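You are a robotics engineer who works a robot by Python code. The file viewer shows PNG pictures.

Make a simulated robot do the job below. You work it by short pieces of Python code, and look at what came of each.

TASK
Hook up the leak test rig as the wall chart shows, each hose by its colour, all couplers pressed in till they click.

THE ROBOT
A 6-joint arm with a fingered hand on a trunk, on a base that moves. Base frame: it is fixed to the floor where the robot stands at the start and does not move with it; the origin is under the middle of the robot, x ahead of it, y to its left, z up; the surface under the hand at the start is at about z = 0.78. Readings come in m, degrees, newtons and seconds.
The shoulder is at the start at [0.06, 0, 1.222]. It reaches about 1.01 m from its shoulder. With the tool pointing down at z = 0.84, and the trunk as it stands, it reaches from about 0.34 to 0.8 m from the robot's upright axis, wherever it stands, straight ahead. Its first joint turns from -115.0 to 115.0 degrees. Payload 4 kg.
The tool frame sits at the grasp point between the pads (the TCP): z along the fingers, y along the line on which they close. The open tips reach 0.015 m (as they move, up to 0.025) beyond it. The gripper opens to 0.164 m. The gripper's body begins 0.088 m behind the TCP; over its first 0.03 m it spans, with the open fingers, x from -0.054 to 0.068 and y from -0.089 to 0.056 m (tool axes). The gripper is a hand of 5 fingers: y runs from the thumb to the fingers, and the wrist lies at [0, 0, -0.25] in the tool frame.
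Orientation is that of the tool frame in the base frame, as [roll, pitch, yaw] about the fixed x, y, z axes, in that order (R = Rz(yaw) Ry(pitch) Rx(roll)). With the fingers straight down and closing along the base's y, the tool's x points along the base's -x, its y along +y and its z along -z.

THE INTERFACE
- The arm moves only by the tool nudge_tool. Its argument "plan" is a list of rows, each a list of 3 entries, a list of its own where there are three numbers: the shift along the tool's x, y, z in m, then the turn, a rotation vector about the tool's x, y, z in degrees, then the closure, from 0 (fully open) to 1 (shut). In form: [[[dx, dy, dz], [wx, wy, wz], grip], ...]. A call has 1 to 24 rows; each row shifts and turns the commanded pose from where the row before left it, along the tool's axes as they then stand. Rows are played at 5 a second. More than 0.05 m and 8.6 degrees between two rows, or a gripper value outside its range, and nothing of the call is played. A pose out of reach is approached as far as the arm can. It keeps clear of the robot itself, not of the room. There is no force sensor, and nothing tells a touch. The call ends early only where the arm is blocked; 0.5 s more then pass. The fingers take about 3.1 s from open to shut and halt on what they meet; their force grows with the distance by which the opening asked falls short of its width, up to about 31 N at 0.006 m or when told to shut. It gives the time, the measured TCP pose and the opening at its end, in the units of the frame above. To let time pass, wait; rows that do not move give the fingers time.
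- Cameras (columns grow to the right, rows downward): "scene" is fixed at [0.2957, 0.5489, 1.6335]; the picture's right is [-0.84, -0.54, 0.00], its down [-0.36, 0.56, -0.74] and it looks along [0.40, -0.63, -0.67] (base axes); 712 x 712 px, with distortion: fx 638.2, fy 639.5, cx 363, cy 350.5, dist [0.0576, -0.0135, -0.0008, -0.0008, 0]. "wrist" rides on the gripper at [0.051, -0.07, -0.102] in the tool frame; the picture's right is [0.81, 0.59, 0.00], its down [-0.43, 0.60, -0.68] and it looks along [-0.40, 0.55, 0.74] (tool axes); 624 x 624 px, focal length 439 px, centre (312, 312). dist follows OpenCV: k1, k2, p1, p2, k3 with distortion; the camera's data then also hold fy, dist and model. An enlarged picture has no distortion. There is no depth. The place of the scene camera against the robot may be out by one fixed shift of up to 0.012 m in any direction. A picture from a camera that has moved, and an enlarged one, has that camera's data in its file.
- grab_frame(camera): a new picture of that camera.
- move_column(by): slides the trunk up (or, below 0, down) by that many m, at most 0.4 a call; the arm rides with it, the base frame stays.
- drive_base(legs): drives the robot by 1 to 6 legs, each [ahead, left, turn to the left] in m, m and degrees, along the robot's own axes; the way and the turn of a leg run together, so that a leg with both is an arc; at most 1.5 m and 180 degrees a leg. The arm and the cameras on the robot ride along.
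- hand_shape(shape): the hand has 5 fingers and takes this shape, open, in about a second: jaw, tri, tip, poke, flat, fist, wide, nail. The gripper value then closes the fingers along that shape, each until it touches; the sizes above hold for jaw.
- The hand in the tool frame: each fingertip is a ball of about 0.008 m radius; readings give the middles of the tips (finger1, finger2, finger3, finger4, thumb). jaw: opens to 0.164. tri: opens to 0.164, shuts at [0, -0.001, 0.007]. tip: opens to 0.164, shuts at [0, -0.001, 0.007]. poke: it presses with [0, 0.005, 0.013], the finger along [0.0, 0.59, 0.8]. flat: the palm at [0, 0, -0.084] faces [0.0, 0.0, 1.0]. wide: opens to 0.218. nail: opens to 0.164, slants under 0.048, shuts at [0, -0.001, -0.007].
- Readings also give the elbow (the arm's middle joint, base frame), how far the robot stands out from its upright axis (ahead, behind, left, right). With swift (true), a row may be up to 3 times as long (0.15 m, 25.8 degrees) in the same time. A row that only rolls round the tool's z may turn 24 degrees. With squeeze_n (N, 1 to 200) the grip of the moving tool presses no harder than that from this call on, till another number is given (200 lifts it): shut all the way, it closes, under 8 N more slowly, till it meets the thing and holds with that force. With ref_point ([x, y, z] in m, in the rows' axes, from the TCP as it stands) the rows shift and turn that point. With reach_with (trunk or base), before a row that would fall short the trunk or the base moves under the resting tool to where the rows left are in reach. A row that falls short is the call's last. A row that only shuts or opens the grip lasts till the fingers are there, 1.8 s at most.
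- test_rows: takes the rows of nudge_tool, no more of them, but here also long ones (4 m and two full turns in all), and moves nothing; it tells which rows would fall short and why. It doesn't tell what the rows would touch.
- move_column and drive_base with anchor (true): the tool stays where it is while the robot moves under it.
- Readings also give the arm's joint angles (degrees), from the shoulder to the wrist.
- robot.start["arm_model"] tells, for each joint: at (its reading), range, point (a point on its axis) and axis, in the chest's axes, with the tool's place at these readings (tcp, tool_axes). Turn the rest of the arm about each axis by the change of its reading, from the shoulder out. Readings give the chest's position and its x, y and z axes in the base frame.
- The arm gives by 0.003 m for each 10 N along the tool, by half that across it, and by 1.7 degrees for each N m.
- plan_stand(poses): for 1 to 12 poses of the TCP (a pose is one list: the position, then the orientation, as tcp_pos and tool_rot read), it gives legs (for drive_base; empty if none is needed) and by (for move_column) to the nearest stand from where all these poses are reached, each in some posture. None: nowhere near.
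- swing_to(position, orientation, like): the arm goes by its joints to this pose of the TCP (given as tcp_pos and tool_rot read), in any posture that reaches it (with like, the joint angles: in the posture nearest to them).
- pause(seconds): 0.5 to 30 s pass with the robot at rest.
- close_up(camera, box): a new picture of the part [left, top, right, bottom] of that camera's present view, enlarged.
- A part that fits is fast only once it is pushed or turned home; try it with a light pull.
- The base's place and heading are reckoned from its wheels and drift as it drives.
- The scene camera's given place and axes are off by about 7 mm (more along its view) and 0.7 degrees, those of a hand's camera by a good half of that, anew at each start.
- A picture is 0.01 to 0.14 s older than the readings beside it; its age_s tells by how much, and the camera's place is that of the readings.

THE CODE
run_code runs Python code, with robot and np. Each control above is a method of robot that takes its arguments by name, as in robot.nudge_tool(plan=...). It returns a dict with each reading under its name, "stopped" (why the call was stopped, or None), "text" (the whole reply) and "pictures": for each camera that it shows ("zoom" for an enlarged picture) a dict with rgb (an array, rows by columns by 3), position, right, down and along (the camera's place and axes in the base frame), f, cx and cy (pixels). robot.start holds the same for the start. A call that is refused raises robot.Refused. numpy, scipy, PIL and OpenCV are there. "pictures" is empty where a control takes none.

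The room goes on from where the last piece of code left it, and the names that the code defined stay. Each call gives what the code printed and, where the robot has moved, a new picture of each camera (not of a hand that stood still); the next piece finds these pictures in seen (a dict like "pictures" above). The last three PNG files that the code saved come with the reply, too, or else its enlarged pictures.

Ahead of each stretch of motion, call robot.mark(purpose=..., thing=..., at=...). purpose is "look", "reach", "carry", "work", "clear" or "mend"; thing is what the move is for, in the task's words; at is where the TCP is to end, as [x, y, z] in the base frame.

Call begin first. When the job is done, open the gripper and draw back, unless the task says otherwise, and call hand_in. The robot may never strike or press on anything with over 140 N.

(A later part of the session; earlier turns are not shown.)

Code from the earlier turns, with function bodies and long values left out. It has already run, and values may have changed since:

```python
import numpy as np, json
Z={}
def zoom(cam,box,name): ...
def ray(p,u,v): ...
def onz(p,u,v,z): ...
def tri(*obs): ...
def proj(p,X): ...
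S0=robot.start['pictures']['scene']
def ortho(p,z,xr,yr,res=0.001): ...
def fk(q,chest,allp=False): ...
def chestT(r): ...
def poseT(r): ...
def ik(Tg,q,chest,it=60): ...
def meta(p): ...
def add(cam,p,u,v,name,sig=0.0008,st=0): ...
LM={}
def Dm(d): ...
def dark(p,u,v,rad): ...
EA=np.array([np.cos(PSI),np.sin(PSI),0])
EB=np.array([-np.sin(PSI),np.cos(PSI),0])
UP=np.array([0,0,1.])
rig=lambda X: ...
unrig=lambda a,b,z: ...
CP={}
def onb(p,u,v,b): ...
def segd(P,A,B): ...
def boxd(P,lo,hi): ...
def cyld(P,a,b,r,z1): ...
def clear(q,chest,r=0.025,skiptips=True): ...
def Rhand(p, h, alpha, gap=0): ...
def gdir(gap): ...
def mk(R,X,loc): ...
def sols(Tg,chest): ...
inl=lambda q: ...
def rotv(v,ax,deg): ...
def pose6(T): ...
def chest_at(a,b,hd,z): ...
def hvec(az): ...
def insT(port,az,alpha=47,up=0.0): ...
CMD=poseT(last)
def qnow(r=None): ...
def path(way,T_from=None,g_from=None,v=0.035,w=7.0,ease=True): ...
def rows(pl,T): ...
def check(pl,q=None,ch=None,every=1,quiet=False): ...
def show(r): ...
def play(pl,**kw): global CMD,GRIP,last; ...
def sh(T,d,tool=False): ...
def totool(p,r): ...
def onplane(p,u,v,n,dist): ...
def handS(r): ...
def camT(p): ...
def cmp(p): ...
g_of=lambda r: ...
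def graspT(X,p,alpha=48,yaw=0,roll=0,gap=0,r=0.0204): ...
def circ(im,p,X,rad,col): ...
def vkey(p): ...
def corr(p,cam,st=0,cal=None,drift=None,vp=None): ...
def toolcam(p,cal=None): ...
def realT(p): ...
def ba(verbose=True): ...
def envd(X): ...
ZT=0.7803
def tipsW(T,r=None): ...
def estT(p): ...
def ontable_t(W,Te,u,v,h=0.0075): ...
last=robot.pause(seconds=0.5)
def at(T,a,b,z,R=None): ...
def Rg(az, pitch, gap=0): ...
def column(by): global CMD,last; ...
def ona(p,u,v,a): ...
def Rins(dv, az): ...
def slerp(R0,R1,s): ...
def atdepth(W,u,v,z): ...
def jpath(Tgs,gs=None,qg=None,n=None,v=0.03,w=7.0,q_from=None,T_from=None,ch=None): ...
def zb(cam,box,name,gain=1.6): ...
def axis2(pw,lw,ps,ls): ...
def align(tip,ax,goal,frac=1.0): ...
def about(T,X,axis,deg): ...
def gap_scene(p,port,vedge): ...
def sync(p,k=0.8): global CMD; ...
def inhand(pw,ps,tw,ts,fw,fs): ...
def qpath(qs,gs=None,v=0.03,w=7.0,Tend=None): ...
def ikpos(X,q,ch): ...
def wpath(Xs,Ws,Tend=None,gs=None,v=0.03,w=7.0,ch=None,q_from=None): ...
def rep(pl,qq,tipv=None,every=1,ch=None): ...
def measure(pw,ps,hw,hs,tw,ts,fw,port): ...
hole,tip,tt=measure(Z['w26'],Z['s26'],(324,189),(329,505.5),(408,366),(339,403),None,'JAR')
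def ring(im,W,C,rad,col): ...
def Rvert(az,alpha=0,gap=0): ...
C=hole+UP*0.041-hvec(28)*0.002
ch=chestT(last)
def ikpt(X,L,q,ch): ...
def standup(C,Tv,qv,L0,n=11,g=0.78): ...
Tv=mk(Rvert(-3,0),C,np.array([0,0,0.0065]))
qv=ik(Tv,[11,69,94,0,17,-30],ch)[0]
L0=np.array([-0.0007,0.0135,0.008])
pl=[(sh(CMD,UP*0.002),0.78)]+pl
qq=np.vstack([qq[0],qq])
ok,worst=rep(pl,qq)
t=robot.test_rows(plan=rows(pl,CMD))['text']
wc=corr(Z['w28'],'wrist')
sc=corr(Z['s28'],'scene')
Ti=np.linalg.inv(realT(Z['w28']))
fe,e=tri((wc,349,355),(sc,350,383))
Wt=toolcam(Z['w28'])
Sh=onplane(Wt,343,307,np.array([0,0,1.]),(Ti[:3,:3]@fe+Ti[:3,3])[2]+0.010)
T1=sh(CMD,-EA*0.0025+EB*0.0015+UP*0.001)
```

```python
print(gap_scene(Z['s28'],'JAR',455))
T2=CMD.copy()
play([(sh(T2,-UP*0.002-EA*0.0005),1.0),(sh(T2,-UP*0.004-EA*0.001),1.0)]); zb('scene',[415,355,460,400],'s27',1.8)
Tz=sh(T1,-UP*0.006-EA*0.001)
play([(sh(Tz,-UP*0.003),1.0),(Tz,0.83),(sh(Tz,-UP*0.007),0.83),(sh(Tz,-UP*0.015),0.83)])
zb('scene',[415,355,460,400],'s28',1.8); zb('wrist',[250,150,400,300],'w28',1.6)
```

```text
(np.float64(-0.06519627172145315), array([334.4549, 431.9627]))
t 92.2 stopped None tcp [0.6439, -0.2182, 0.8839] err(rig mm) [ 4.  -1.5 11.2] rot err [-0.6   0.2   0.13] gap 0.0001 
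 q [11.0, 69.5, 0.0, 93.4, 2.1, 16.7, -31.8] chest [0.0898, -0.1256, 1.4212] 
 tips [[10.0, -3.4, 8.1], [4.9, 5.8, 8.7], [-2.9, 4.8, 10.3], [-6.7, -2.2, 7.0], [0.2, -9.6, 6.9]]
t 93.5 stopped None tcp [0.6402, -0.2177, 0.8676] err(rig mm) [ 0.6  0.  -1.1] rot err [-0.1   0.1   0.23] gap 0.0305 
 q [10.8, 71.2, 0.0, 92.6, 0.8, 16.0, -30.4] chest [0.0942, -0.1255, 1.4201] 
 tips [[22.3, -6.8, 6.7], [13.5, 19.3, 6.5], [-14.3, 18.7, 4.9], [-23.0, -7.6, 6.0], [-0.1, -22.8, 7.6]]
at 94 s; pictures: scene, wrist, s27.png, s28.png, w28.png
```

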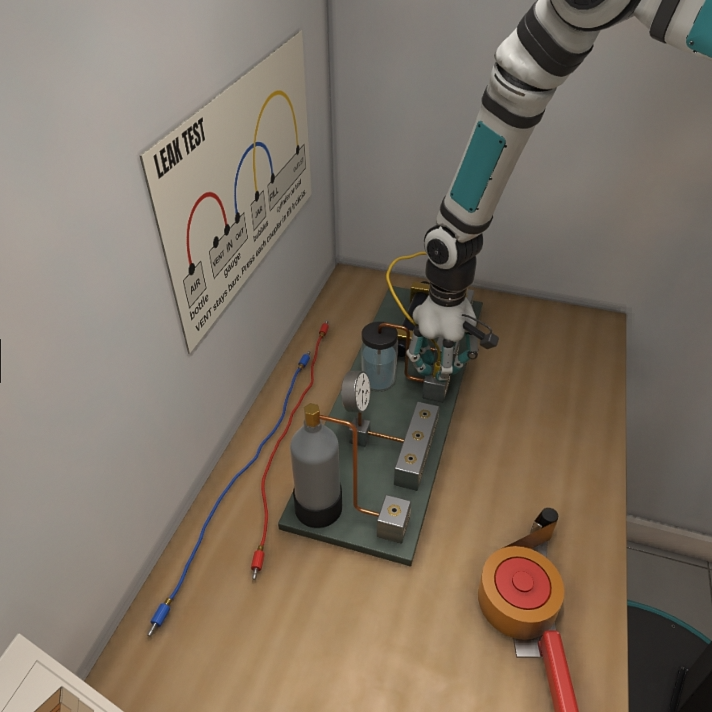

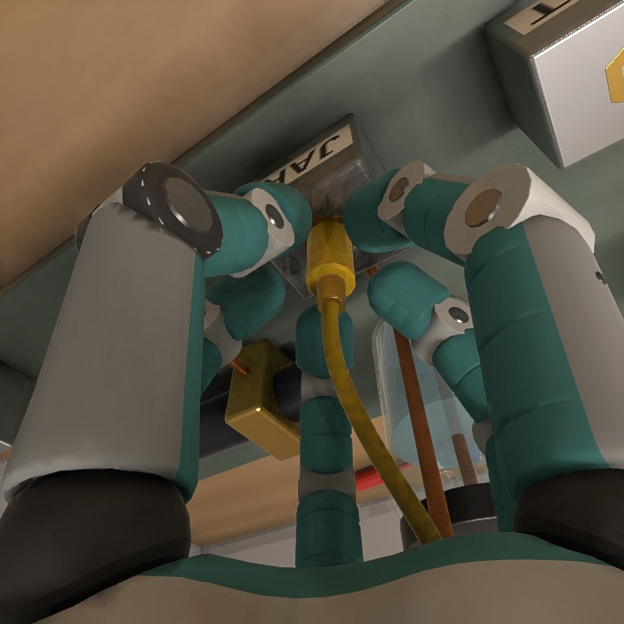

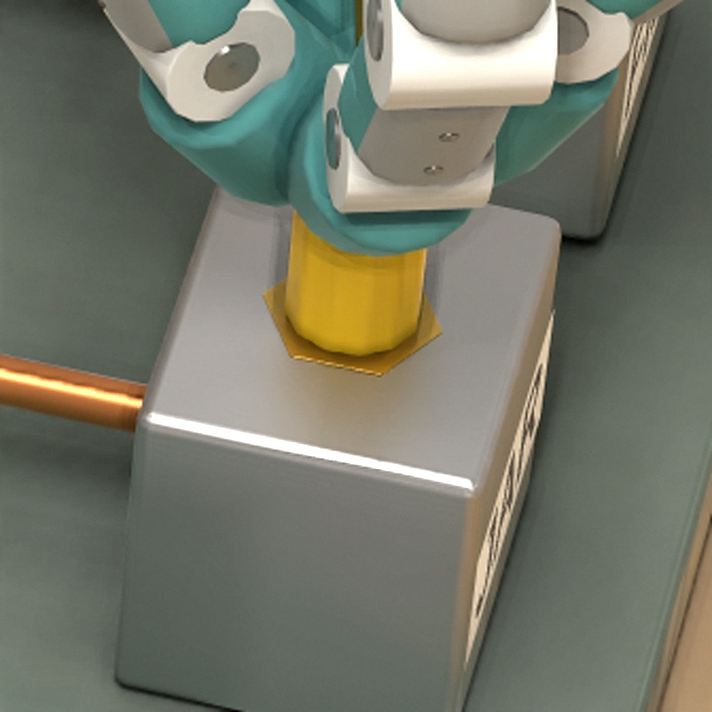

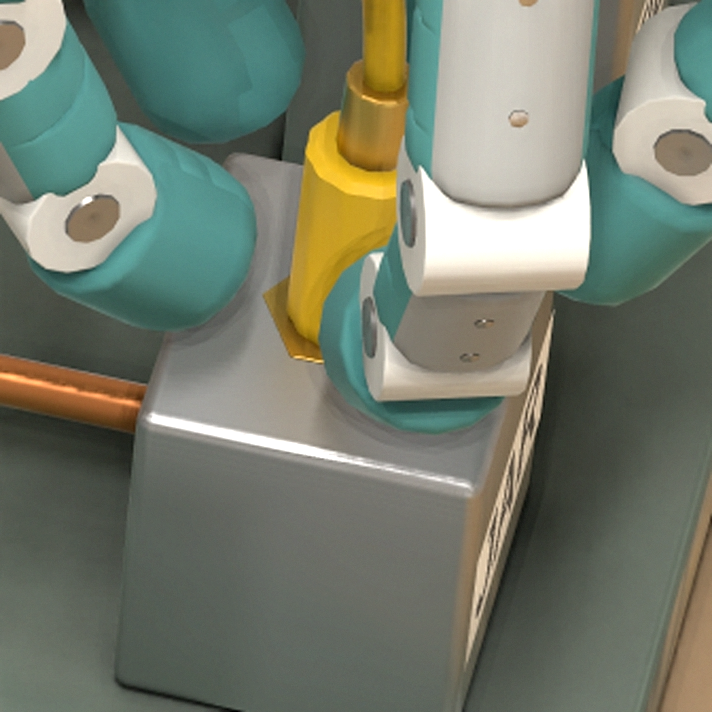

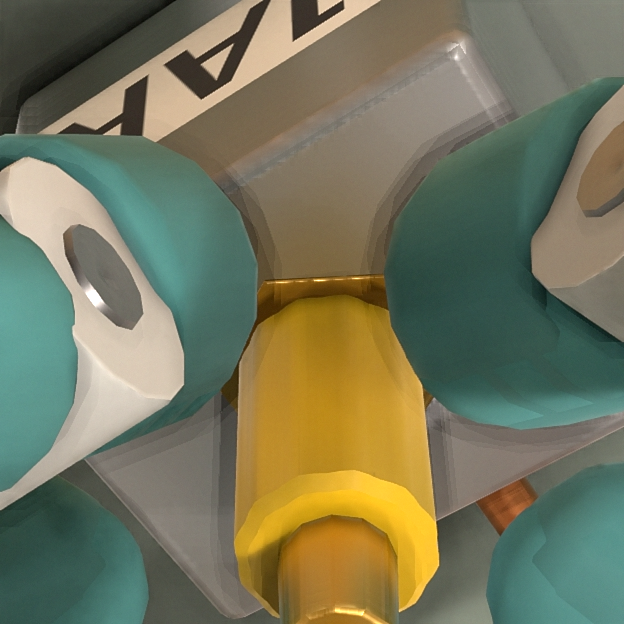

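```python
T3=CMD.copy()
play([(T3,0.96)],squeeze_n=10); zb('scene',[415,355,460,400],'s27',1.8)
play([(sh(T3,UP*0.0015),0.96),(sh(T3,UP*0.003),0.96)])
zb('scene',[415,355,460,400],'s28',1.8); zb('wrist',[250,150,400,300],'w28',1.6); cmp(Z['w28'])
```

```text
t 95.1 stopped None tcp [0.6408, -0.2169, 0.8685] err(rig mm) [ 1.4  0.6 -0.2] rot err [-0.1   0.1   0.13] gap 0.0152 
 q [10.8, 71.4, 0.0, 92.5, 0.9, 15.9, -30.5] chest [0.0943, -0.1253, 1.4201] 
 tips [[13.1, -4.3, 6.5], [7.9, 11.1, 5.6], [-8.2, 9.8, 5.9], [-11.6, -4.9, 4.6], [0.3, -13.3, 5.0]]
t 96.0 stopped None tcp [0.641, -0.2177, 0.8688] err(rig mm) [ 1.4 -0.2 -2.9] rot err [-0.1   0.2   0.13] gap 0.0143 
 q [10.9, 71.2, 0.0, 92.6, 0.9, 16.0, -30.6] chest [0.0933, -0.1249, 1.4206] 
 tips [[13.1, -4.3, 6.5], [7.9, 11.1, 5.6], [-8.0, 9.6, 5.7], [-11.6, -4.9, 4.6], [0.3, -13.3, 5.0]]
cam-derived err (rig mm) [ 0.5  1.  -3.4] [-0.15  0.05  0.26]  fk err [ 0.7  0.2 -2.2]
at 96 s; pictures: scene, wrist, s27.png, s28.png, w28.png
```

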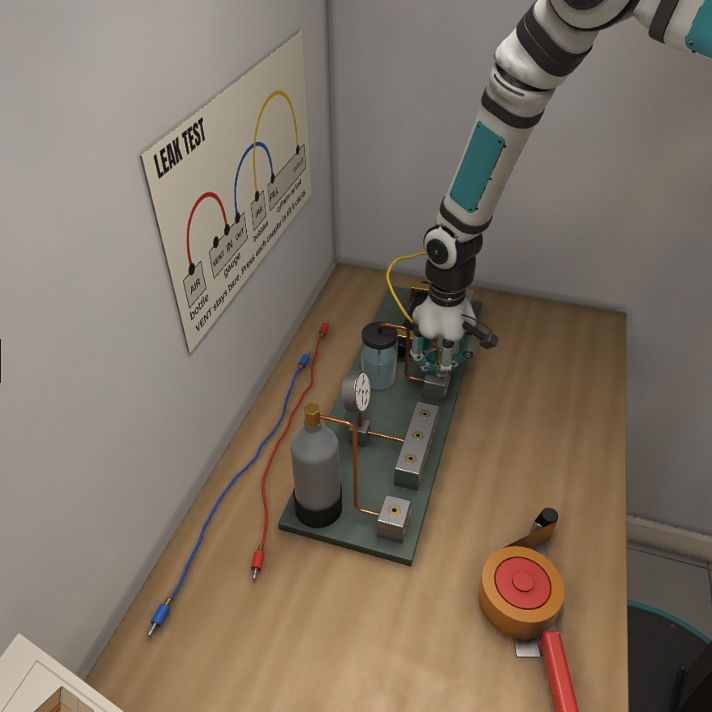

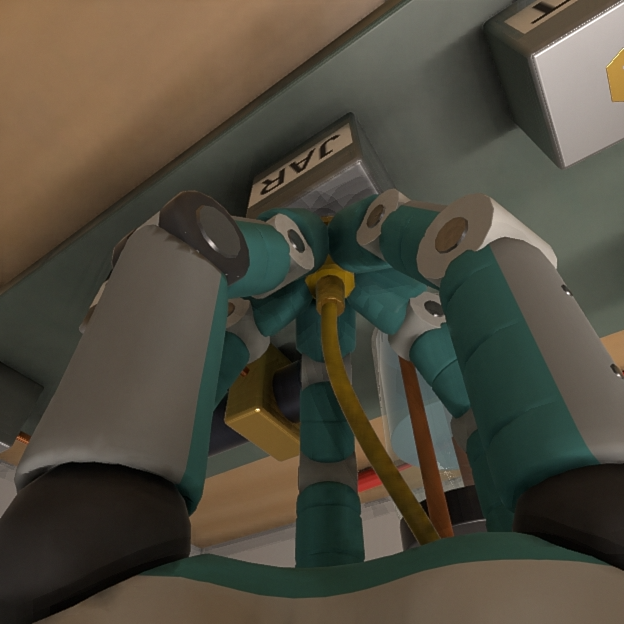

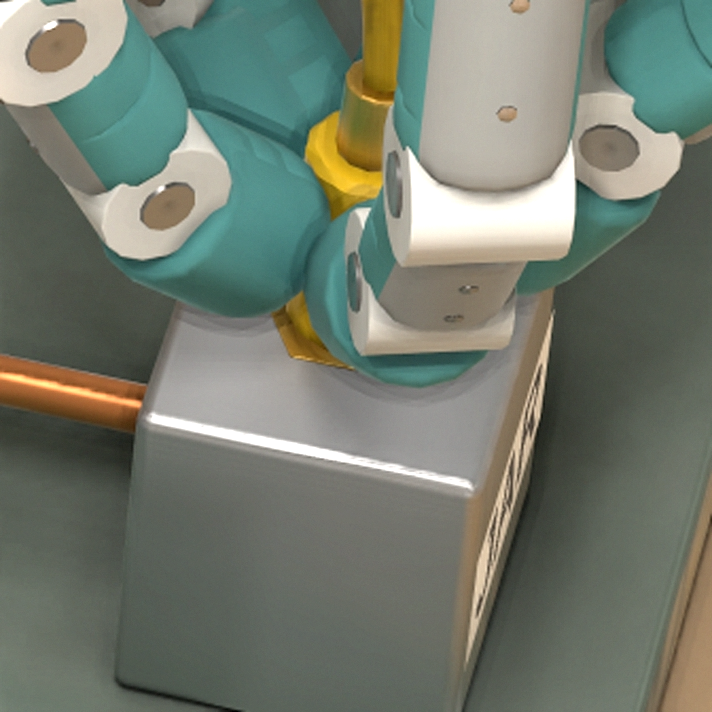

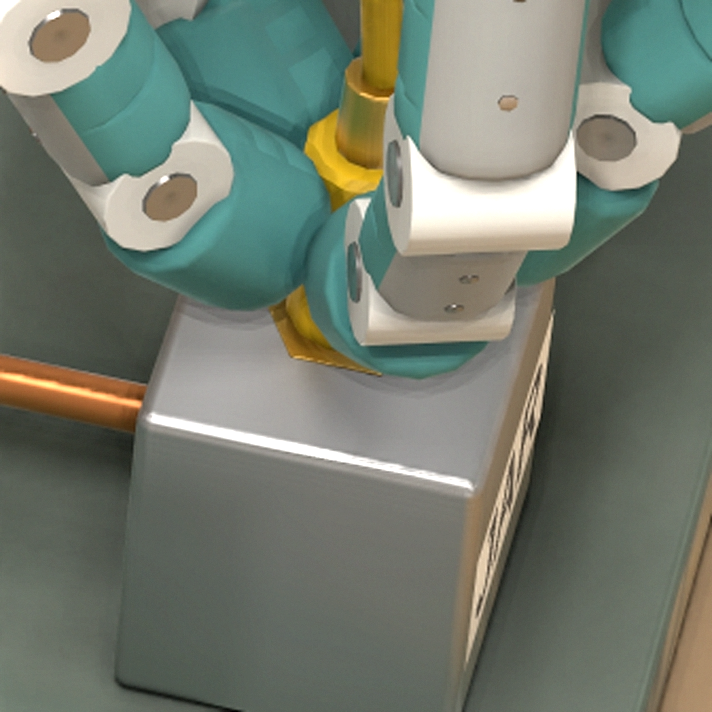

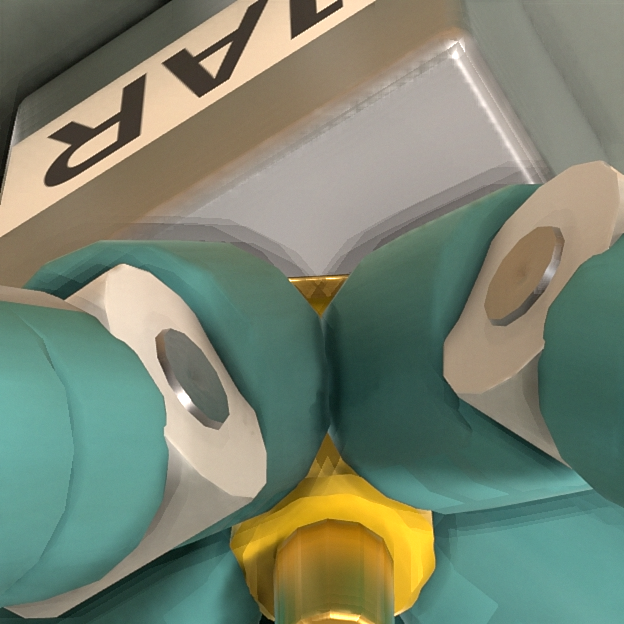

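```python
Tc=sh(T3,UP*0.12-EA*0.06+EB*0.02)
robot.mark(purpose='clear',thing='yellow hose',at=[float(x) for x in Tc[:3,3]])
pl=[(T3,0.77),(sh(T3,UP*0.006),0.77)]+path([(sh(T3,UP*0.045-EA*0.006),0.77),(Tc,0.77)],sh(T3,UP*0.006),0.77,v=0.025)
play(pl); zb('scene',[280,200,500,420],'s29',1.5)
```

```text
t 98.2 stopped None tcp [0.5755, -0.2165, 0.9883] err(rig mm) [-1.2 -0.9 -0.4] rot err [-0.2   0.1   0.13] gap 0.0366 
 q [12.2, 49.4, 0.0, 116.1, 0.8, 14.2, -31.9] chest [0.0928, -0.1261, 1.4203] 
 tips [[25.6, -8.9, 6.5], [15.9, 21.3, 6.2], [-15.1, 22.6, 5.8], [-24.8, -8.2, 5.9], [-0.2, -26.5, 7.0]]
at 98 s; pictures: scene, wrist, s29.png
```

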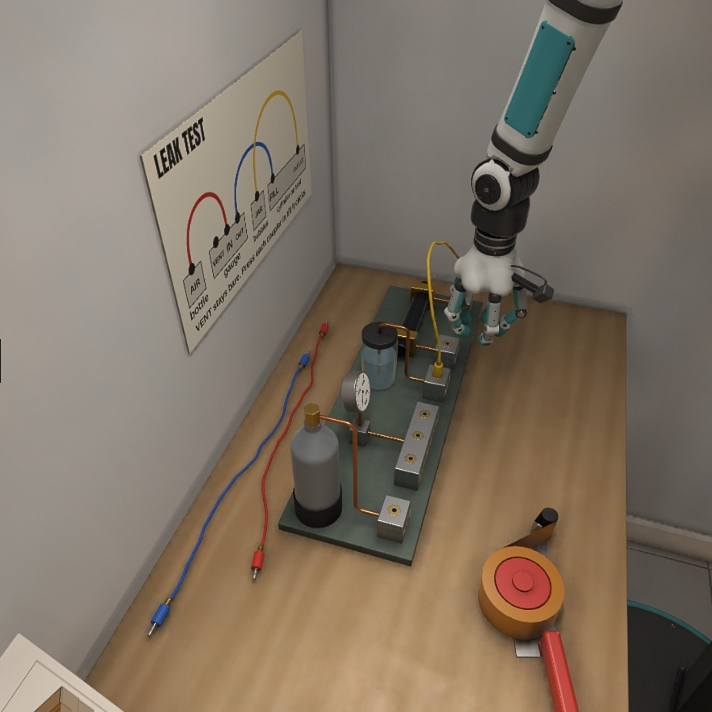

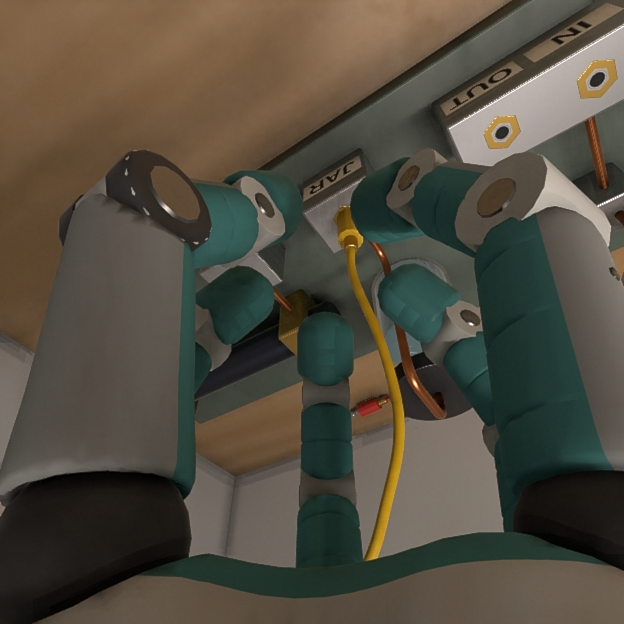

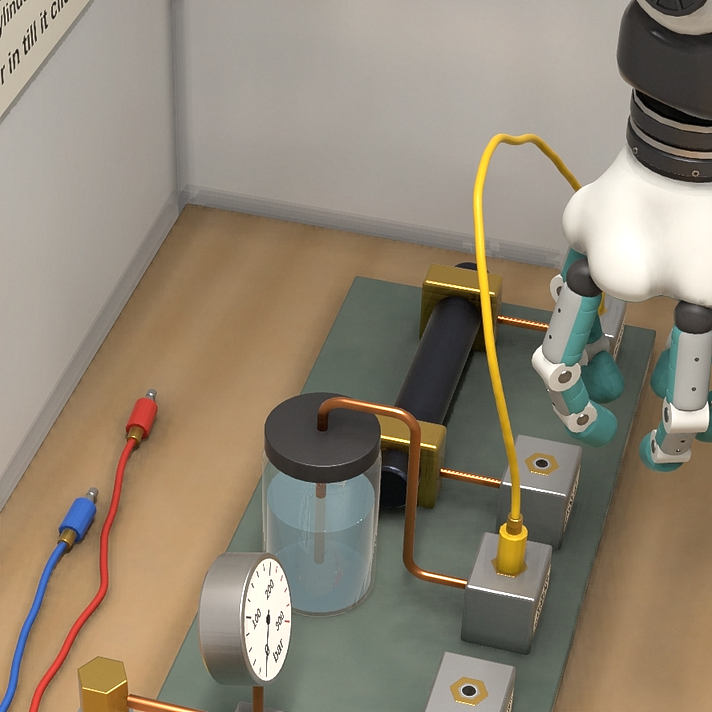

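```python
zb('wrist',[190,380,400,560],'w30',1.8); zb('scene',[295,245,375,325],'s30',1.8); zb('scene',[280,310,360,390],'s31',1.8)
```

```text
at 98 s; pictures: w30.png, s30.png, s31.png
```

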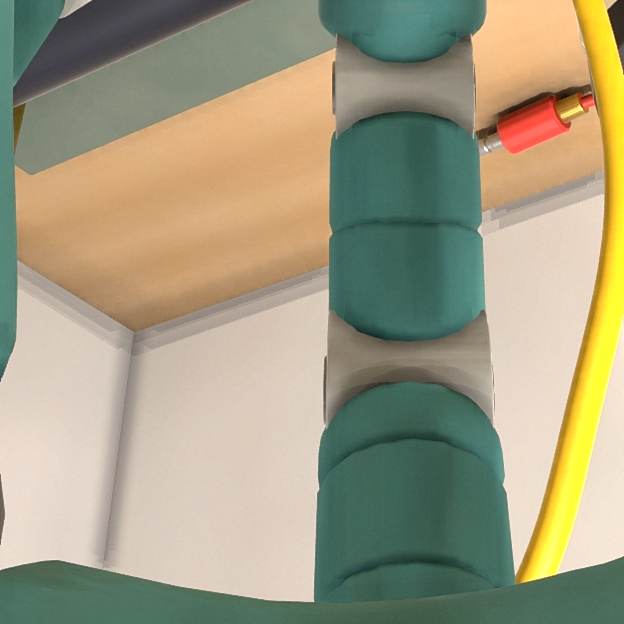

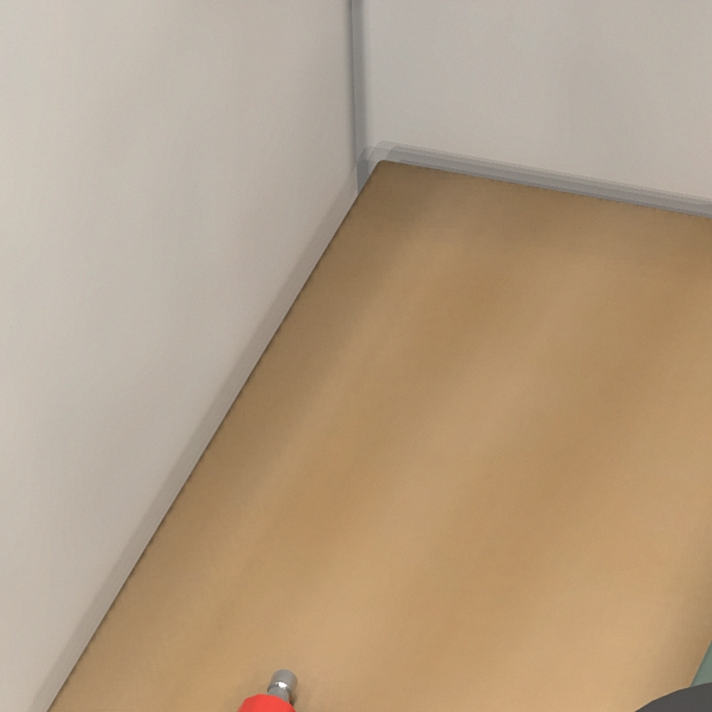

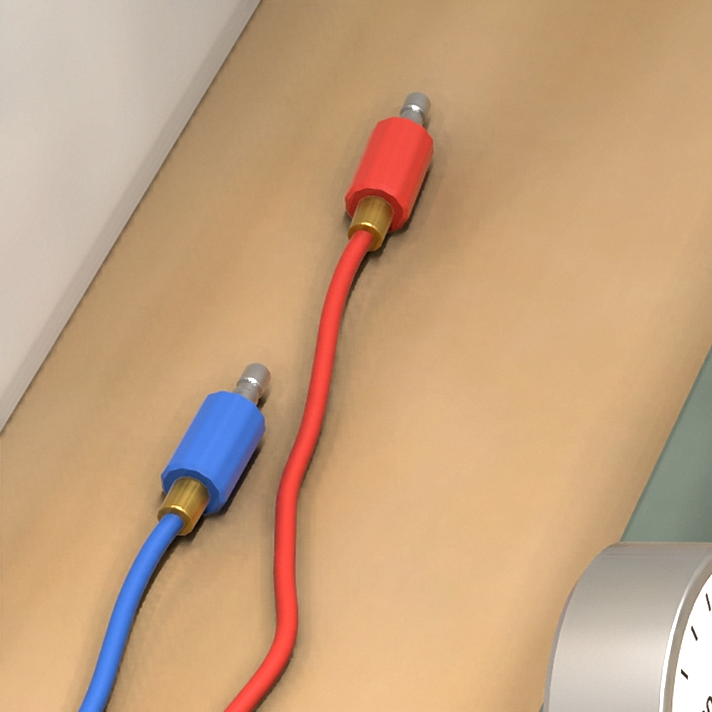

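```python
wc=corr(Z['w30'],'wrist'); sc=corr(Z['s30'],'scene')
print('table corner',rig(onz(sc,381,160,ZT)),rig(onz(wc,134,332,ZT)))
print('edge',rig(onz(sc,50,711,ZT)),rig(onz(wc,603,178,ZT)))
def vline(obs):
    A=[];b=[]
    for p,u,v in obs:
        o,d=ray(p,u,v); n=np.array([-d[1],d[0]]); n/=np.linalg.norm(n); A.append(n); b.append(n@o[:2])
    return np.linalg.lstsq(np.array(A),np.array(b),rcond=None)[0]
xy=vline([(sc,352,20),(sc,357,185),(wc,132,350),(wc,104,560)]); print('wall corner',rig(np.r_[xy,0.8]))
s31=corr(Z['s31'],'scene')
for n,uv in dict(rRf=(366,236),rRtip=(416,106),bRf=(175,519),bRtip=(255,377)).items(): CP[n]=onz(s31,*uv,ZT+0.0075); print(n,rig(CP[n]),rig(LM[n]))
print(rig(onz(wc,583,103,ZT+0.0075)))
# chart corners on the wall plane: their verticals check the wall's depth
Sc=corr(S0,'scene')
for a in (0.885,0.895,0.905): print(a,[np.round(rig(ona(Sc,*uv,a)),3).tolist() for uv in [(143,153),(302,30),(311,199),(190,352)]])
```

```text
table corner [ 0.8737 -0.7602  0.7803] [ 0.8733 -0.76    0.7803]
edge [ 0.874  -0.5148  0.7803] [ 0.8794 -0.5037  0.7803]
wall corner [ 0.8845 -0.7705  0.8   ]
rRf [ 0.8162 -0.4841  0.7878] [ 0.8157 -0.4829  0.7885]
rRtip [ 0.8211 -0.5326  0.7878] [ 0.8224 -0.5338  0.7873]
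bRf [ 0.8237 -0.3815  0.7878] [ 0.8239 -0.3813  0.7879]
bRtip [ 0.8234 -0.4305  0.7878] [ 0.8237 -0.4309  0.788 ]
[ 0.8168 -0.4826  0.7878]
0.885 [[0.885, -0.143, 1.321], [0.885, -0.645, 1.318], [0.885, -0.641, 1.008], [0.885, -0.141, 1.02]]
0.895 [[0.895, -0.156, 1.313], [0.895, -0.67, 1.311], [0.895, -0.666, 0.994], [0.895, -0.154, 1.006]]
0.905 [[0.905, -0.17, 1.306], [0.905, -0.695, 1.304], [0.905, -0.691, 0.979], [0.905, -0.167, 0.991]]
at 98 s; pictures: none, as the robot has not moved
```

```python
SOFT={'yellow':[(0.556,-0.386,0.85),(0.56,-0.386,0.92),(0.578,-0.395,0.99),(0.592,-0.45,1.05),(0.592,-0.56,1.05),(0.57,-0.63,0.97),(0.556,-0.636,0.85)]}
_envd=envd
def envd(X):
    D=_envd(X); P=np.c_[X@EA,X@EB,X[:,2]]
    D['wall']=np.where(P[:,2]>0.97,0.878,0.883)-P[:,0]; D['side']=P[:,1]+0.765
    for k,pts in SOFT.items(): D[k]=np.min([segd(P,pts[i],pts[i+1]) for i in range(len(pts)-1)],axis=0)-0.004
    return D
im=seen['scene']['rgb'].copy(); sc=corr(seen['scene'],'scene')
print([np.round(proj(sc,unrig(*x))).tolist() for x in SOFT['yellow']])
sync(Z['w30'])
F=(CP['rRf']+LM['rRf'])/2; F[2]=ZT+0.0075; Pp=(CP['rRtip']+LM['rRtip'])/2; p=Pp-F; p[2]=0; p/=np.linalg.norm(p); print(rig(p))
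c2=sh(chestT(last),-UP*0.13)
for yaw,roll in [(0,0),(0,4),(5,3),(8,3),(5,6)]:
    X=F+p*0.0003; X[2]=ZT+0.007; Tg=graspT(X,p,51,yaw,roll,0,0.0244); q,e=ik(Tg,[0,88,45,-58,40,-75],c2)
    T=fk(q,c2);H=handS(0.0244);Xs=H[:,:3]@T[:3,:3].T+T[:3,3];D=envd(Xs)
    bl=segd(np.c_[Xs@EA,Xs@EB,Xs[:,2]],[0.8237,-0.392,0.788],[0.8235,-0.416,0.788])-0.0075-H[:,3]
    print(yaw,roll,np.round(q),round(e,4),clear(q,c2,0.0244),{k:float(round((D[k]-H[:,3]).min(),4)) for k in ('jar','wall','yellow')},'blue',round(bl.min(),4))
```

```text
[[437.0, 372.0], [438.0, 342.0], [432.0, 305.0], [434.0, 255.0], [447.0, 223.0], [462.0, 243.0], [463.0, 292.0]]
[ 0.115  -0.9934  0.    ]
0 0 [ -2. 106.  11. -45.  56. -87.] 0.0142 (0.008, 'wall', 'f') {'jar': 0.0554, 'wall': 0.0082, 'yellow': 0.1626} blue 0.01
0 4 [ -1.  99.  25. -50.  48. -78.] 0.0 (0.007, 'wall', 'f') {'jar': 0.0505, 'wall': 0.0068, 'yellow': 0.1537} blue 0.0136
5 3 [ -1.  95.  33. -53.  43. -78.] 0.0 (0.006, 'wall', 'f') {'jar': 0.0448, 'wall': 0.0065, 'yellow': 0.1446} blue 0.0099
8 3 [ -1.  93.  37. -55.  40. -78.] 0.0 (0.007, 'wall', 'f') {'jar': 0.0398, 'wall': 0.0071, 'yellow': 0.137} blue 0.0082
5 6 [ -1.  92.  39. -57.  39. -72.] 0.0 (0.01, 'wall', 'f') {'jar': 0.0368, 'wall': 0.0098, 'yellow': 0.1336} blue 0.0108
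at 98 s; pictures: none, as the robot has not moved
```

```python
X=F+p*0.0003; X[2]=ZT+0.0075; Tg=graspT(X,p,51,5,4,0,0.0244)
H2=sh(sh(Tg,[0,0,-0.08],True),UP*0.045-EA*0.012); H1=sh(H2,UP*0.17)
ch=chestT(last); c2=sh(ch,-UP*0.17)
qH,e=ik(H1,[0,70,60,-55,45,-75],ch); print(qH,e)
pl,qq=wpath([unrig(0.50,-0.325,1.08),unrig(0.63,-0.325,1.13),H1[:3,3]],[None,None,qH[3:]],Tend=H1,gs=[0.8,0.8,0.8],v=0.04,w=8)
ok,worst=rep(pl,qq,every=1)
for s in (0.25,0.5,0.75,1): print(clear(qH,sh(ch,-UP*0.17*s),0.025))
robot.mark(purpose='reach',thing='red hose coupler',at=[float(x) for x in Tg[:3,3]])
if ok and worst>0.005:
    play(pl); column(-0.17); zb('wrist',[200,90,440,330],'w32',1.5); cmp(Z['w32'])
```

```text
[ -4.3162  64.9051  70.1893 -58.9572  40.5324 -66.7439] 9.078342134293641e-08
0 [ 0.493 -0.36   1.004]  [ 11  47 118  -1  15 -33]  (0.044, 'yellow', 'f')
1 [ 0.494 -0.348  1.033]  [  9  42 121  -5  17 -35]  (0.065, 'yellow', 'f')
2 [ 0.497 -0.336  1.058]  [  6  38 123  -9  18 -37]  (0.087, 'yellow', 'f')
3 [ 0.5   -0.326  1.077]  [  4  34 124 -12  20 -39]  (0.105, 'yellow', 'f')
4 [ 0.508 -0.319  1.092]  [  2  32 124 -16  22 -41]  (0.112, 'yellow', 'f')
5 [ 0.531 -0.316  1.106]  [  0  32 122 -20  23 -43]  (0.113, 'yellow', 'f')
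6 [ 0.563 -0.316  1.118]  [ -3  32 119 -23  25 -46]  (0.117, 'yellow', 'f')
7 [ 0.601 -0.319  1.127]  [ -4  34 114 -28  27 -48]  (0.118, 'yellow', 'f')
8 [ 0.635 -0.326  1.13 ]  [ -5  37 108 -32  29 -51]  (0.119, 'yellow', 'f')
9 [ 0.666 -0.338  1.129]  [ -6  40 103 -37  31 -54]  (0.124, 'yellow', 'f')
10 [ 0.697 -0.356  1.125]  [ -6  45  97 -42  33 -57]  (0.125, 'yellow', 'f')
11 [ 0.728 -0.378  1.117]  [ -6  50  90 -47  35 -60]  (0.093, 'wall', 'f')
12 [ 0.756 -0.405  1.106]  [ -6  56  82 -52  38 -63]  (0.064, 'wall', 'f')
13 [ 0.78  -0.432  1.091]  [ -5  62  74 -57  40 -66]  (0.04, 'wall', 'f')
14 [ 0.791 -0.447  1.082]  [ -4  65  70 -59  41 -67]  (0.029, 'wall', 'f')
(0.029, 'wall', 'f')
(0.029, 'wall', 'f')
(0.029, 'wall', 'f')
(0.034, 'wall', 'f')
t 102.6 stopped None tcp [0.8852, -0.2074, 1.0837] err(rig mm) [2.  1.6 1.7] rot err [0.22 0.07 0.25] gap 0.0327 
 q [-4.4, 64.7, 0.0, 70.2, -59.0, 40.7, -66.4] chest [0.0936, -0.1245, 1.4202] 
 tips [[23.1, -7.5, 6.0], [14.0, 19.5, 7.5], [-13.9, 20.1, 7.2], [-23.2, -8.0, 5.5], [0.1, -25.0, 7.9]]
t 105.3 stopped None tcp [0.8844, -0.2073, 0.9145] err(rig mm) [1.2 1.9 2.5] rot err [0.22 0.07 0.25] gap 0.0327 
 q [-4.4, 65.0, 0.0, 70.2, -59.3, 40.6, -66.1] chest [0.0919, -0.1249, 1.2541] 
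 tips [[23.1, -7.5, 6.0], [14.0, 19.5, 7.5], [-13.9, 20.1, 7.2], [-23.2, -8.0, 5.5], [0.1, -25.0, 7.9]]
cam-derived err (rig mm) [1.7 0.1 1.7] [ 0.03 -0.    0.23]  fk err [-0.8  1.7  2.6]
at 105 s; pictures: scene, wrist, w32.png
```

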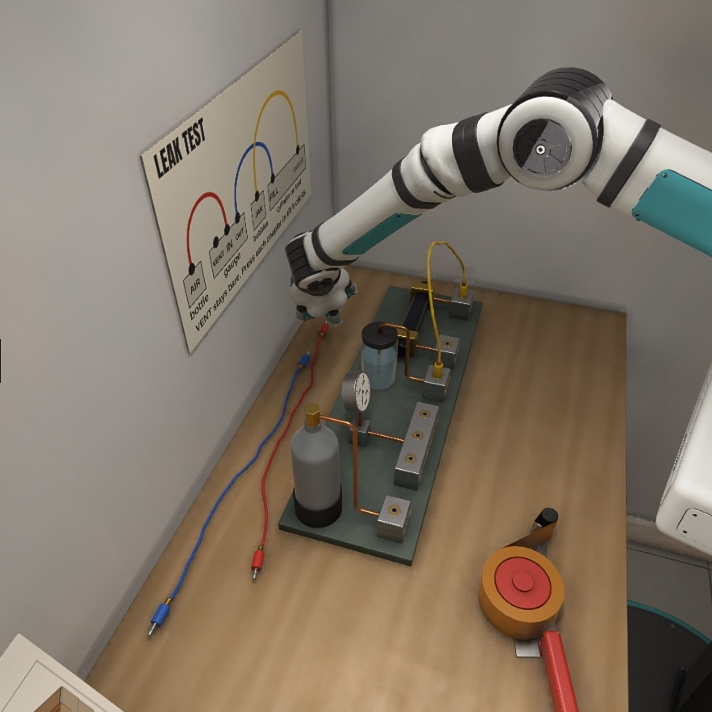

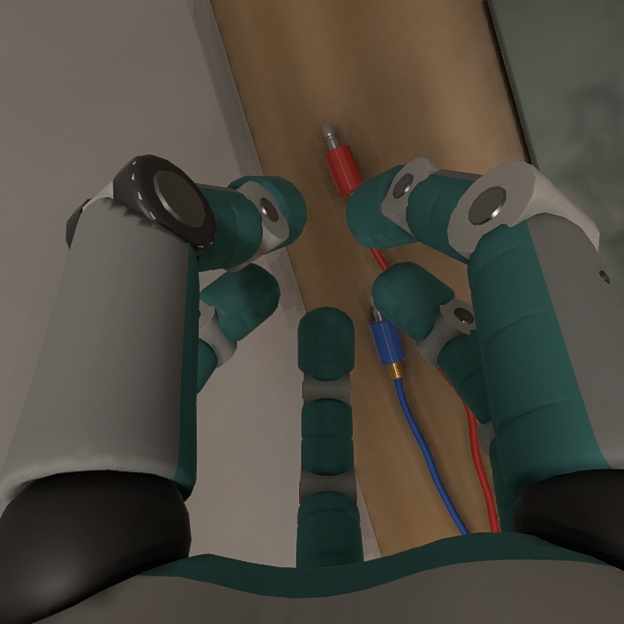

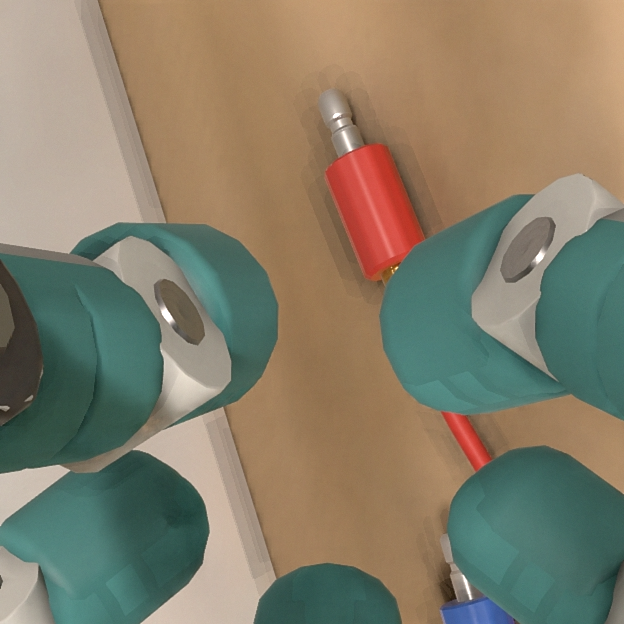

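```python
sync(Z['w32']); wc=corr(Z['w32'],'wrist')
print(rig(onz(wc,334,103,ZT+0.0075)),rig(Pp),'blue f',rig(onz(corr(seen['wrist'],'wrist'),398,378,ZT+0.0075)))
Tp=sh(Tg,[0,0,-0.015],True)
pl=path([(sh(sh(Tg,[0,0,-0.05],True),UP*0.008-EA*0.003),0.8),(Tp,0.8)],v=0.028); q,w=check(pl)
play(pl); zb('wrist',[180,130,480,430],'w33',1.6); cmp(Z['w33'])
```

```text
[ 0.8205 -0.5325  0.7878] [ 0.8217 -0.5332  0.7876] blue f [ 0.8236 -0.3798  0.7878]
0 [ 0.794 -0.449  0.9  ] [ -4  67  68 -59  40 -67]   (0.03, 'wall', 'f')
1 [ 0.8   -0.456  0.875] [ -4  72  63 -59  40 -67]   (0.025, 'wall', 'f')
2 [ 0.805 -0.466  0.85 ] [ -3  76  58 -59  40 -69]   (0.019, 'wall', 'f')
3 [ 0.811 -0.478  0.828] [ -2  81  52 -57  40 -71]   (0.013, 'wall', 'f')
4 [ 0.814 -0.486  0.817] [ -1  84  48 -56  40 -73]   (0.01, 'wall', 'f')
t 106.8 stopped None tcp [0.918, -0.2406, 0.8163] err(rig mm) [ 0.6 -0.  -0.3] rot err [ 0.09 -0.02 -0.19] gap 0.0327 
 q [-1.4, 83.5, 0.0, 48.8, -57.2, 40.1, -72.0] chest [0.0922, -0.125, 1.254] 
 tips [[23.1, -7.5, 6.0], [14.0, 19.5, 7.5], [-13.9, 20.1, 7.2], [-23.2, -8.0, 5.5], [0.1, -25.0, 7.9]]
cam-derived err (rig mm) [0.7 0.2 0.8] [ 0.06 -0.19 -0.12]  fk err [-0.9  0.3  1.3]
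at 107 s; pictures: scene, wrist, w33.png
```

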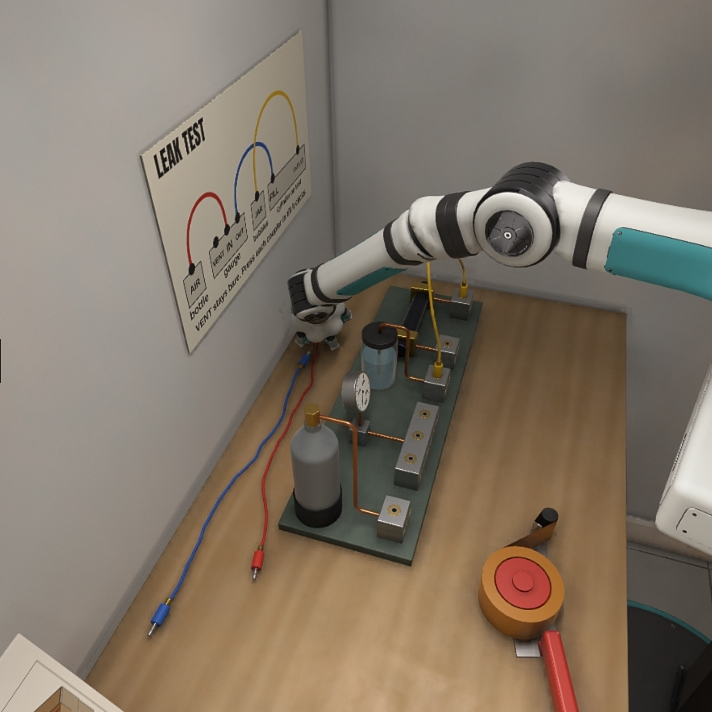

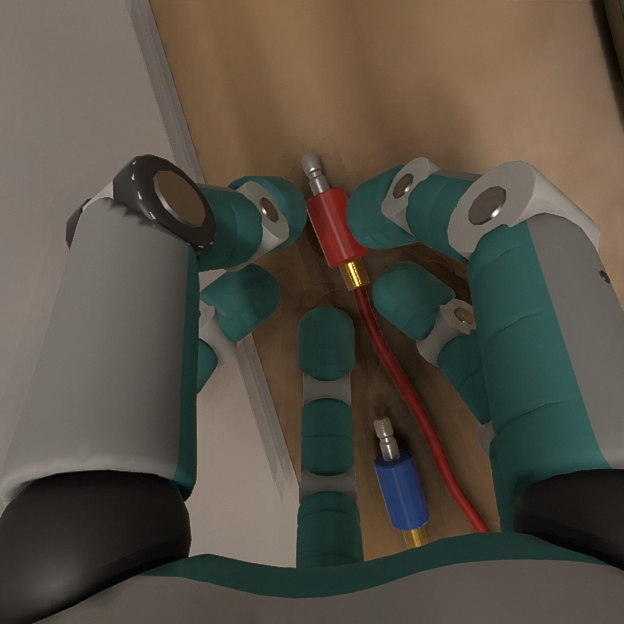

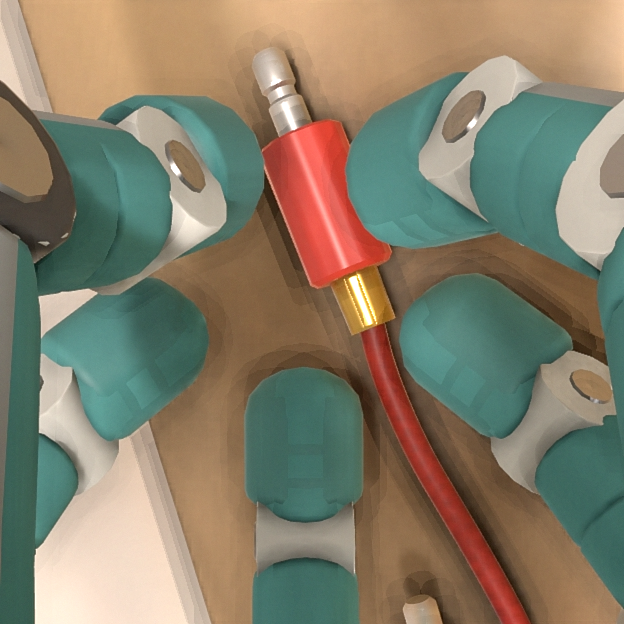

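```python
def locate(pw,fuv,tuv):
    sync(pw,0.6); Wt=toolcam(pw); Te=CMD
    Ft=ontable_t(Wt,Te,*fuv); Pt=ontable_t(Wt,Te,*tuv); print('in tool',Ft,Pt,'len',np.linalg.norm(Pt-Ft))
    F=Te[:3,:3]@Ft+Te[:3,3]; P=Te[:3,:3]@Pt+Te[:3,3]; p=P-F; p[2]=0; p/=np.linalg.norm(p); print(rig(F),rig(p)); return F,p
F,p=locate(Z['w33'],(374,326),(271,62))
X=F+p*0.0006; X[2]=ZT+0.008-0.0012
Tg=mk(CMD[:3,:3],X,np.array([0,0.809*0.0244,0.0066]))
play(path([(Tg,0.8)],v=0.006)); zb('wrist',[180,130,480,430],'w34',1.6); cmp(Z['w34']); print(tipsW(estT(Z['w34']))-[0,0,ZT+0.008])
```

```text
in tool [0.0002 0.0217 0.02  ] [ 0.006  -0.0174  0.0512] len 0.050361013647219344
[ 0.8156 -0.4815  0.7878] [ 0.0883 -0.9961  0.    ]
t 108.0 stopped None tcp [0.922, -0.2456, 0.8049] err(rig mm) [0.7 1.2 0.3] rot err [ 0.14 -0.02 -0.17] gap 0.0328 
 q [-0.9, 86.6, 0.0, 44.5, -55.9, 40.5, -74.1] chest [0.0915, -0.1248, 1.2541] 
 tips [[23.1, -7.5, 6.0], [14.1, 18.3, 5.9], [-13.9, 20.1, 7.2], [-23.2, -8.0, 5.5], [0.1, -25.0, 7.9]]
cam-derived err (rig mm) [ 0.8  0.9 -0.2] [-0.13 -0.23 -0.22]  fk err [-1.1  1.   1.1]
[[ 0.7966 -0.5064  0.015 ]
 [ 0.8023 -0.4847 -0.0006]
 [ 0.8297 -0.4783 -0.0008]
 [ 0.8418 -0.4969  0.0189]
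 [ 0.8215 -0.5163  0.0261]]
at 108 s; pictures: scene, wrist, w34.png
```

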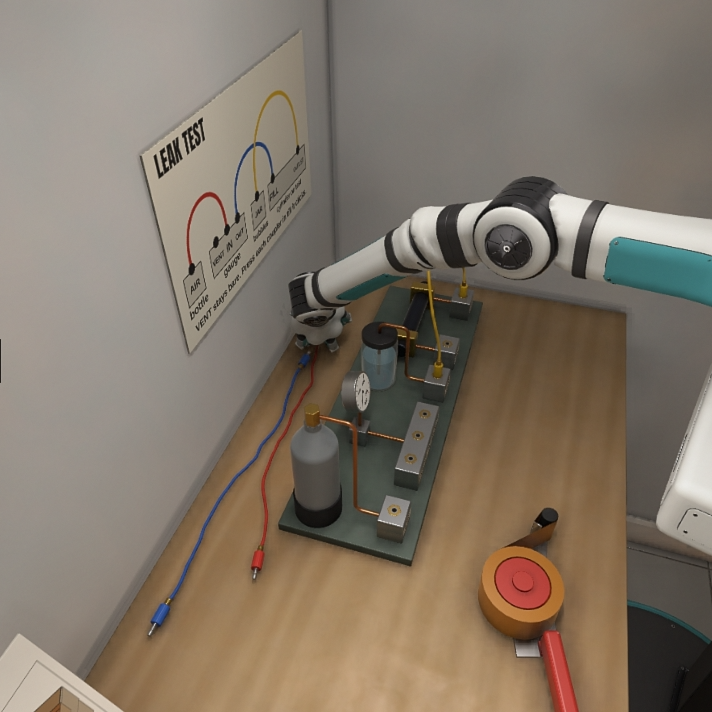

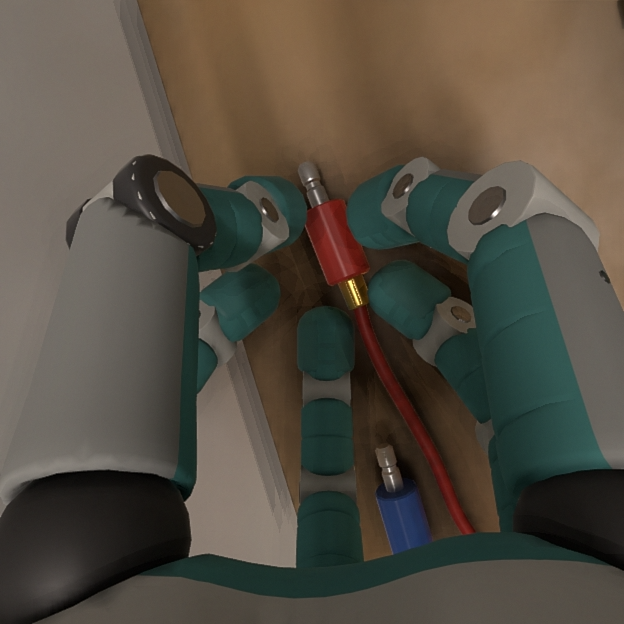

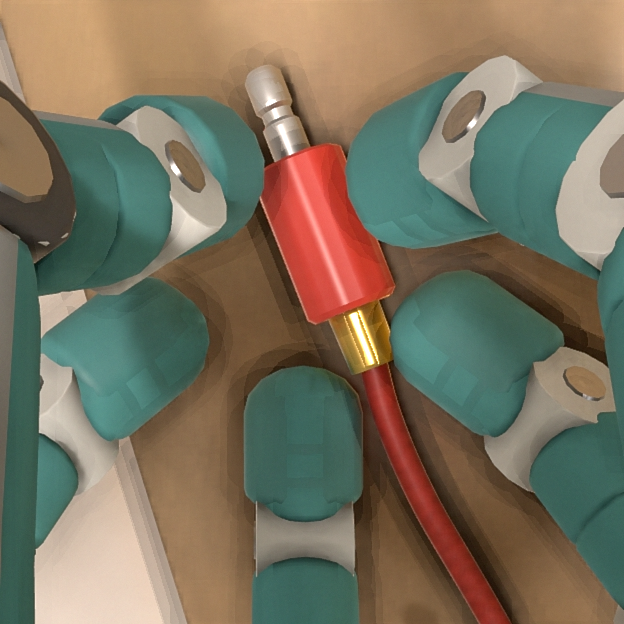

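```python
def pinch(p,lift):
    T0_=CMD.copy(); g=g_of(0.015)
    play([(sh(T0_,-UP*0.0010+p*0.0006),g_of(0.021)),(sh(T0_,-UP*0.0018+p*0.0008),g_of(0.0185)),(sh(T0_,-UP*0.0018+p*0.0008),g)],squeeze_n=8)
    return T0_,g
T0_,g=pinch(p,0)
robot.mark(purpose='carry',thing='red hose coupler to AIR',at=[float(x) for x in LM['AIR']+[0,0,0.06]])
play([(sh(T0_,UP*d-EA*d*0.2),g) for d in (0.002,0.010,0.02,0.03)])
zb('wrist',[180,130,480,430],'w35',1.6)
```

```text
t 111.3 stopped None tcp [0.9216, -0.2484, 0.8022] err(rig mm) [-0.5 -0.6 -0.6] rot err [ 0.05  0.1  -0.02] gap 0.0162 
 q [-0.8, 87.0, 0.0, 44.2, -56.2, 40.3, -73.9] chest [0.0922, -0.125, 1.254] 
 tips [[9.1, -3.6, 4.4], [10.2, 10.2, 5.5], [-10.3, 9.6, 6.2], [-9.6, -3.2, 2.6], [-0.1, -12.6, 5.3]]
t 112.6 stopped None tcp [0.917, -0.2478, 0.8345] err(rig mm) [ 1.3  0.5 -0.1] rot err [ 0.04 -0.1  -0.11] gap 0.0135 
 q [-0.7, 80.5, 0.0, 52.0, -57.6, 39.5, -72.1] chest [0.0921, -0.1251, 1.254] 
 tips [[13.9, -5.0, 5.8], [10.2, 13.8, 8.1], [-9.9, 13.8, 7.9], [-13.9, -4.4, 6.8], [0.0, -15.5, 6.6]]
at 113 s; pictures: scene, wrist, w35.png
```

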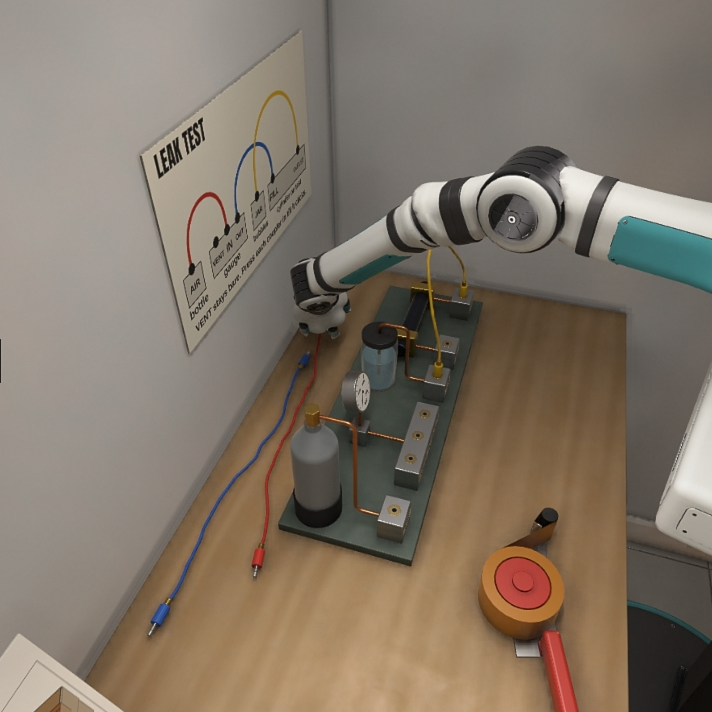

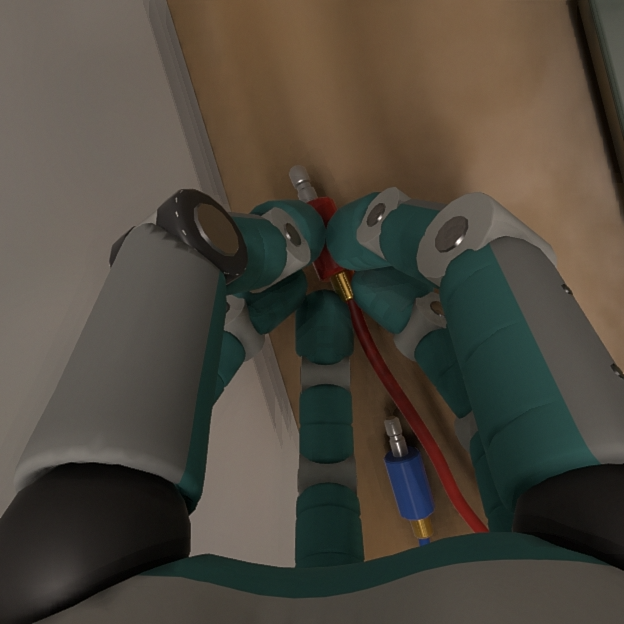

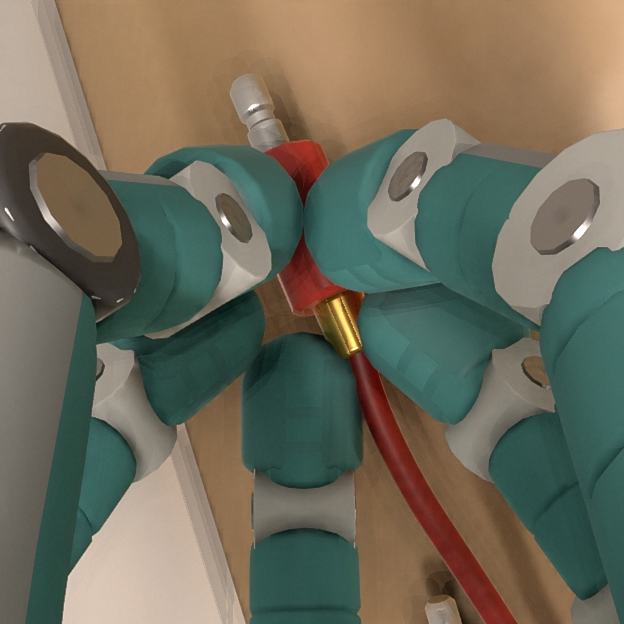

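```python
play([(sh(CMD,UP*0.002),g_of(0.011))],squeeze_n=8)
zb('wrist',[180,130,480,430],'w35',1.6)
```

```text
t 113.6 stopped None tcp [0.9167, -0.2484, 0.8358] err(rig mm) [ 0.9 -0.  -0.8] rot err [ 0.04 -0.1  -0.11] gap 0.0105 
 q [-0.7, 80.2, 0.0, 52.3, -57.5, 39.6, -72.2] chest [0.0922, -0.1251, 1.254] 
 tips [[9.3, -2.9, 5.0], [10.0, 8.9, 6.0], [-8.5, 9.2, 6.3], [-9.4, -3.2, 4.8], [-0.4, -9.9, 3.9]]
at 114 s; pictures: scene, wrist, w35.png
```

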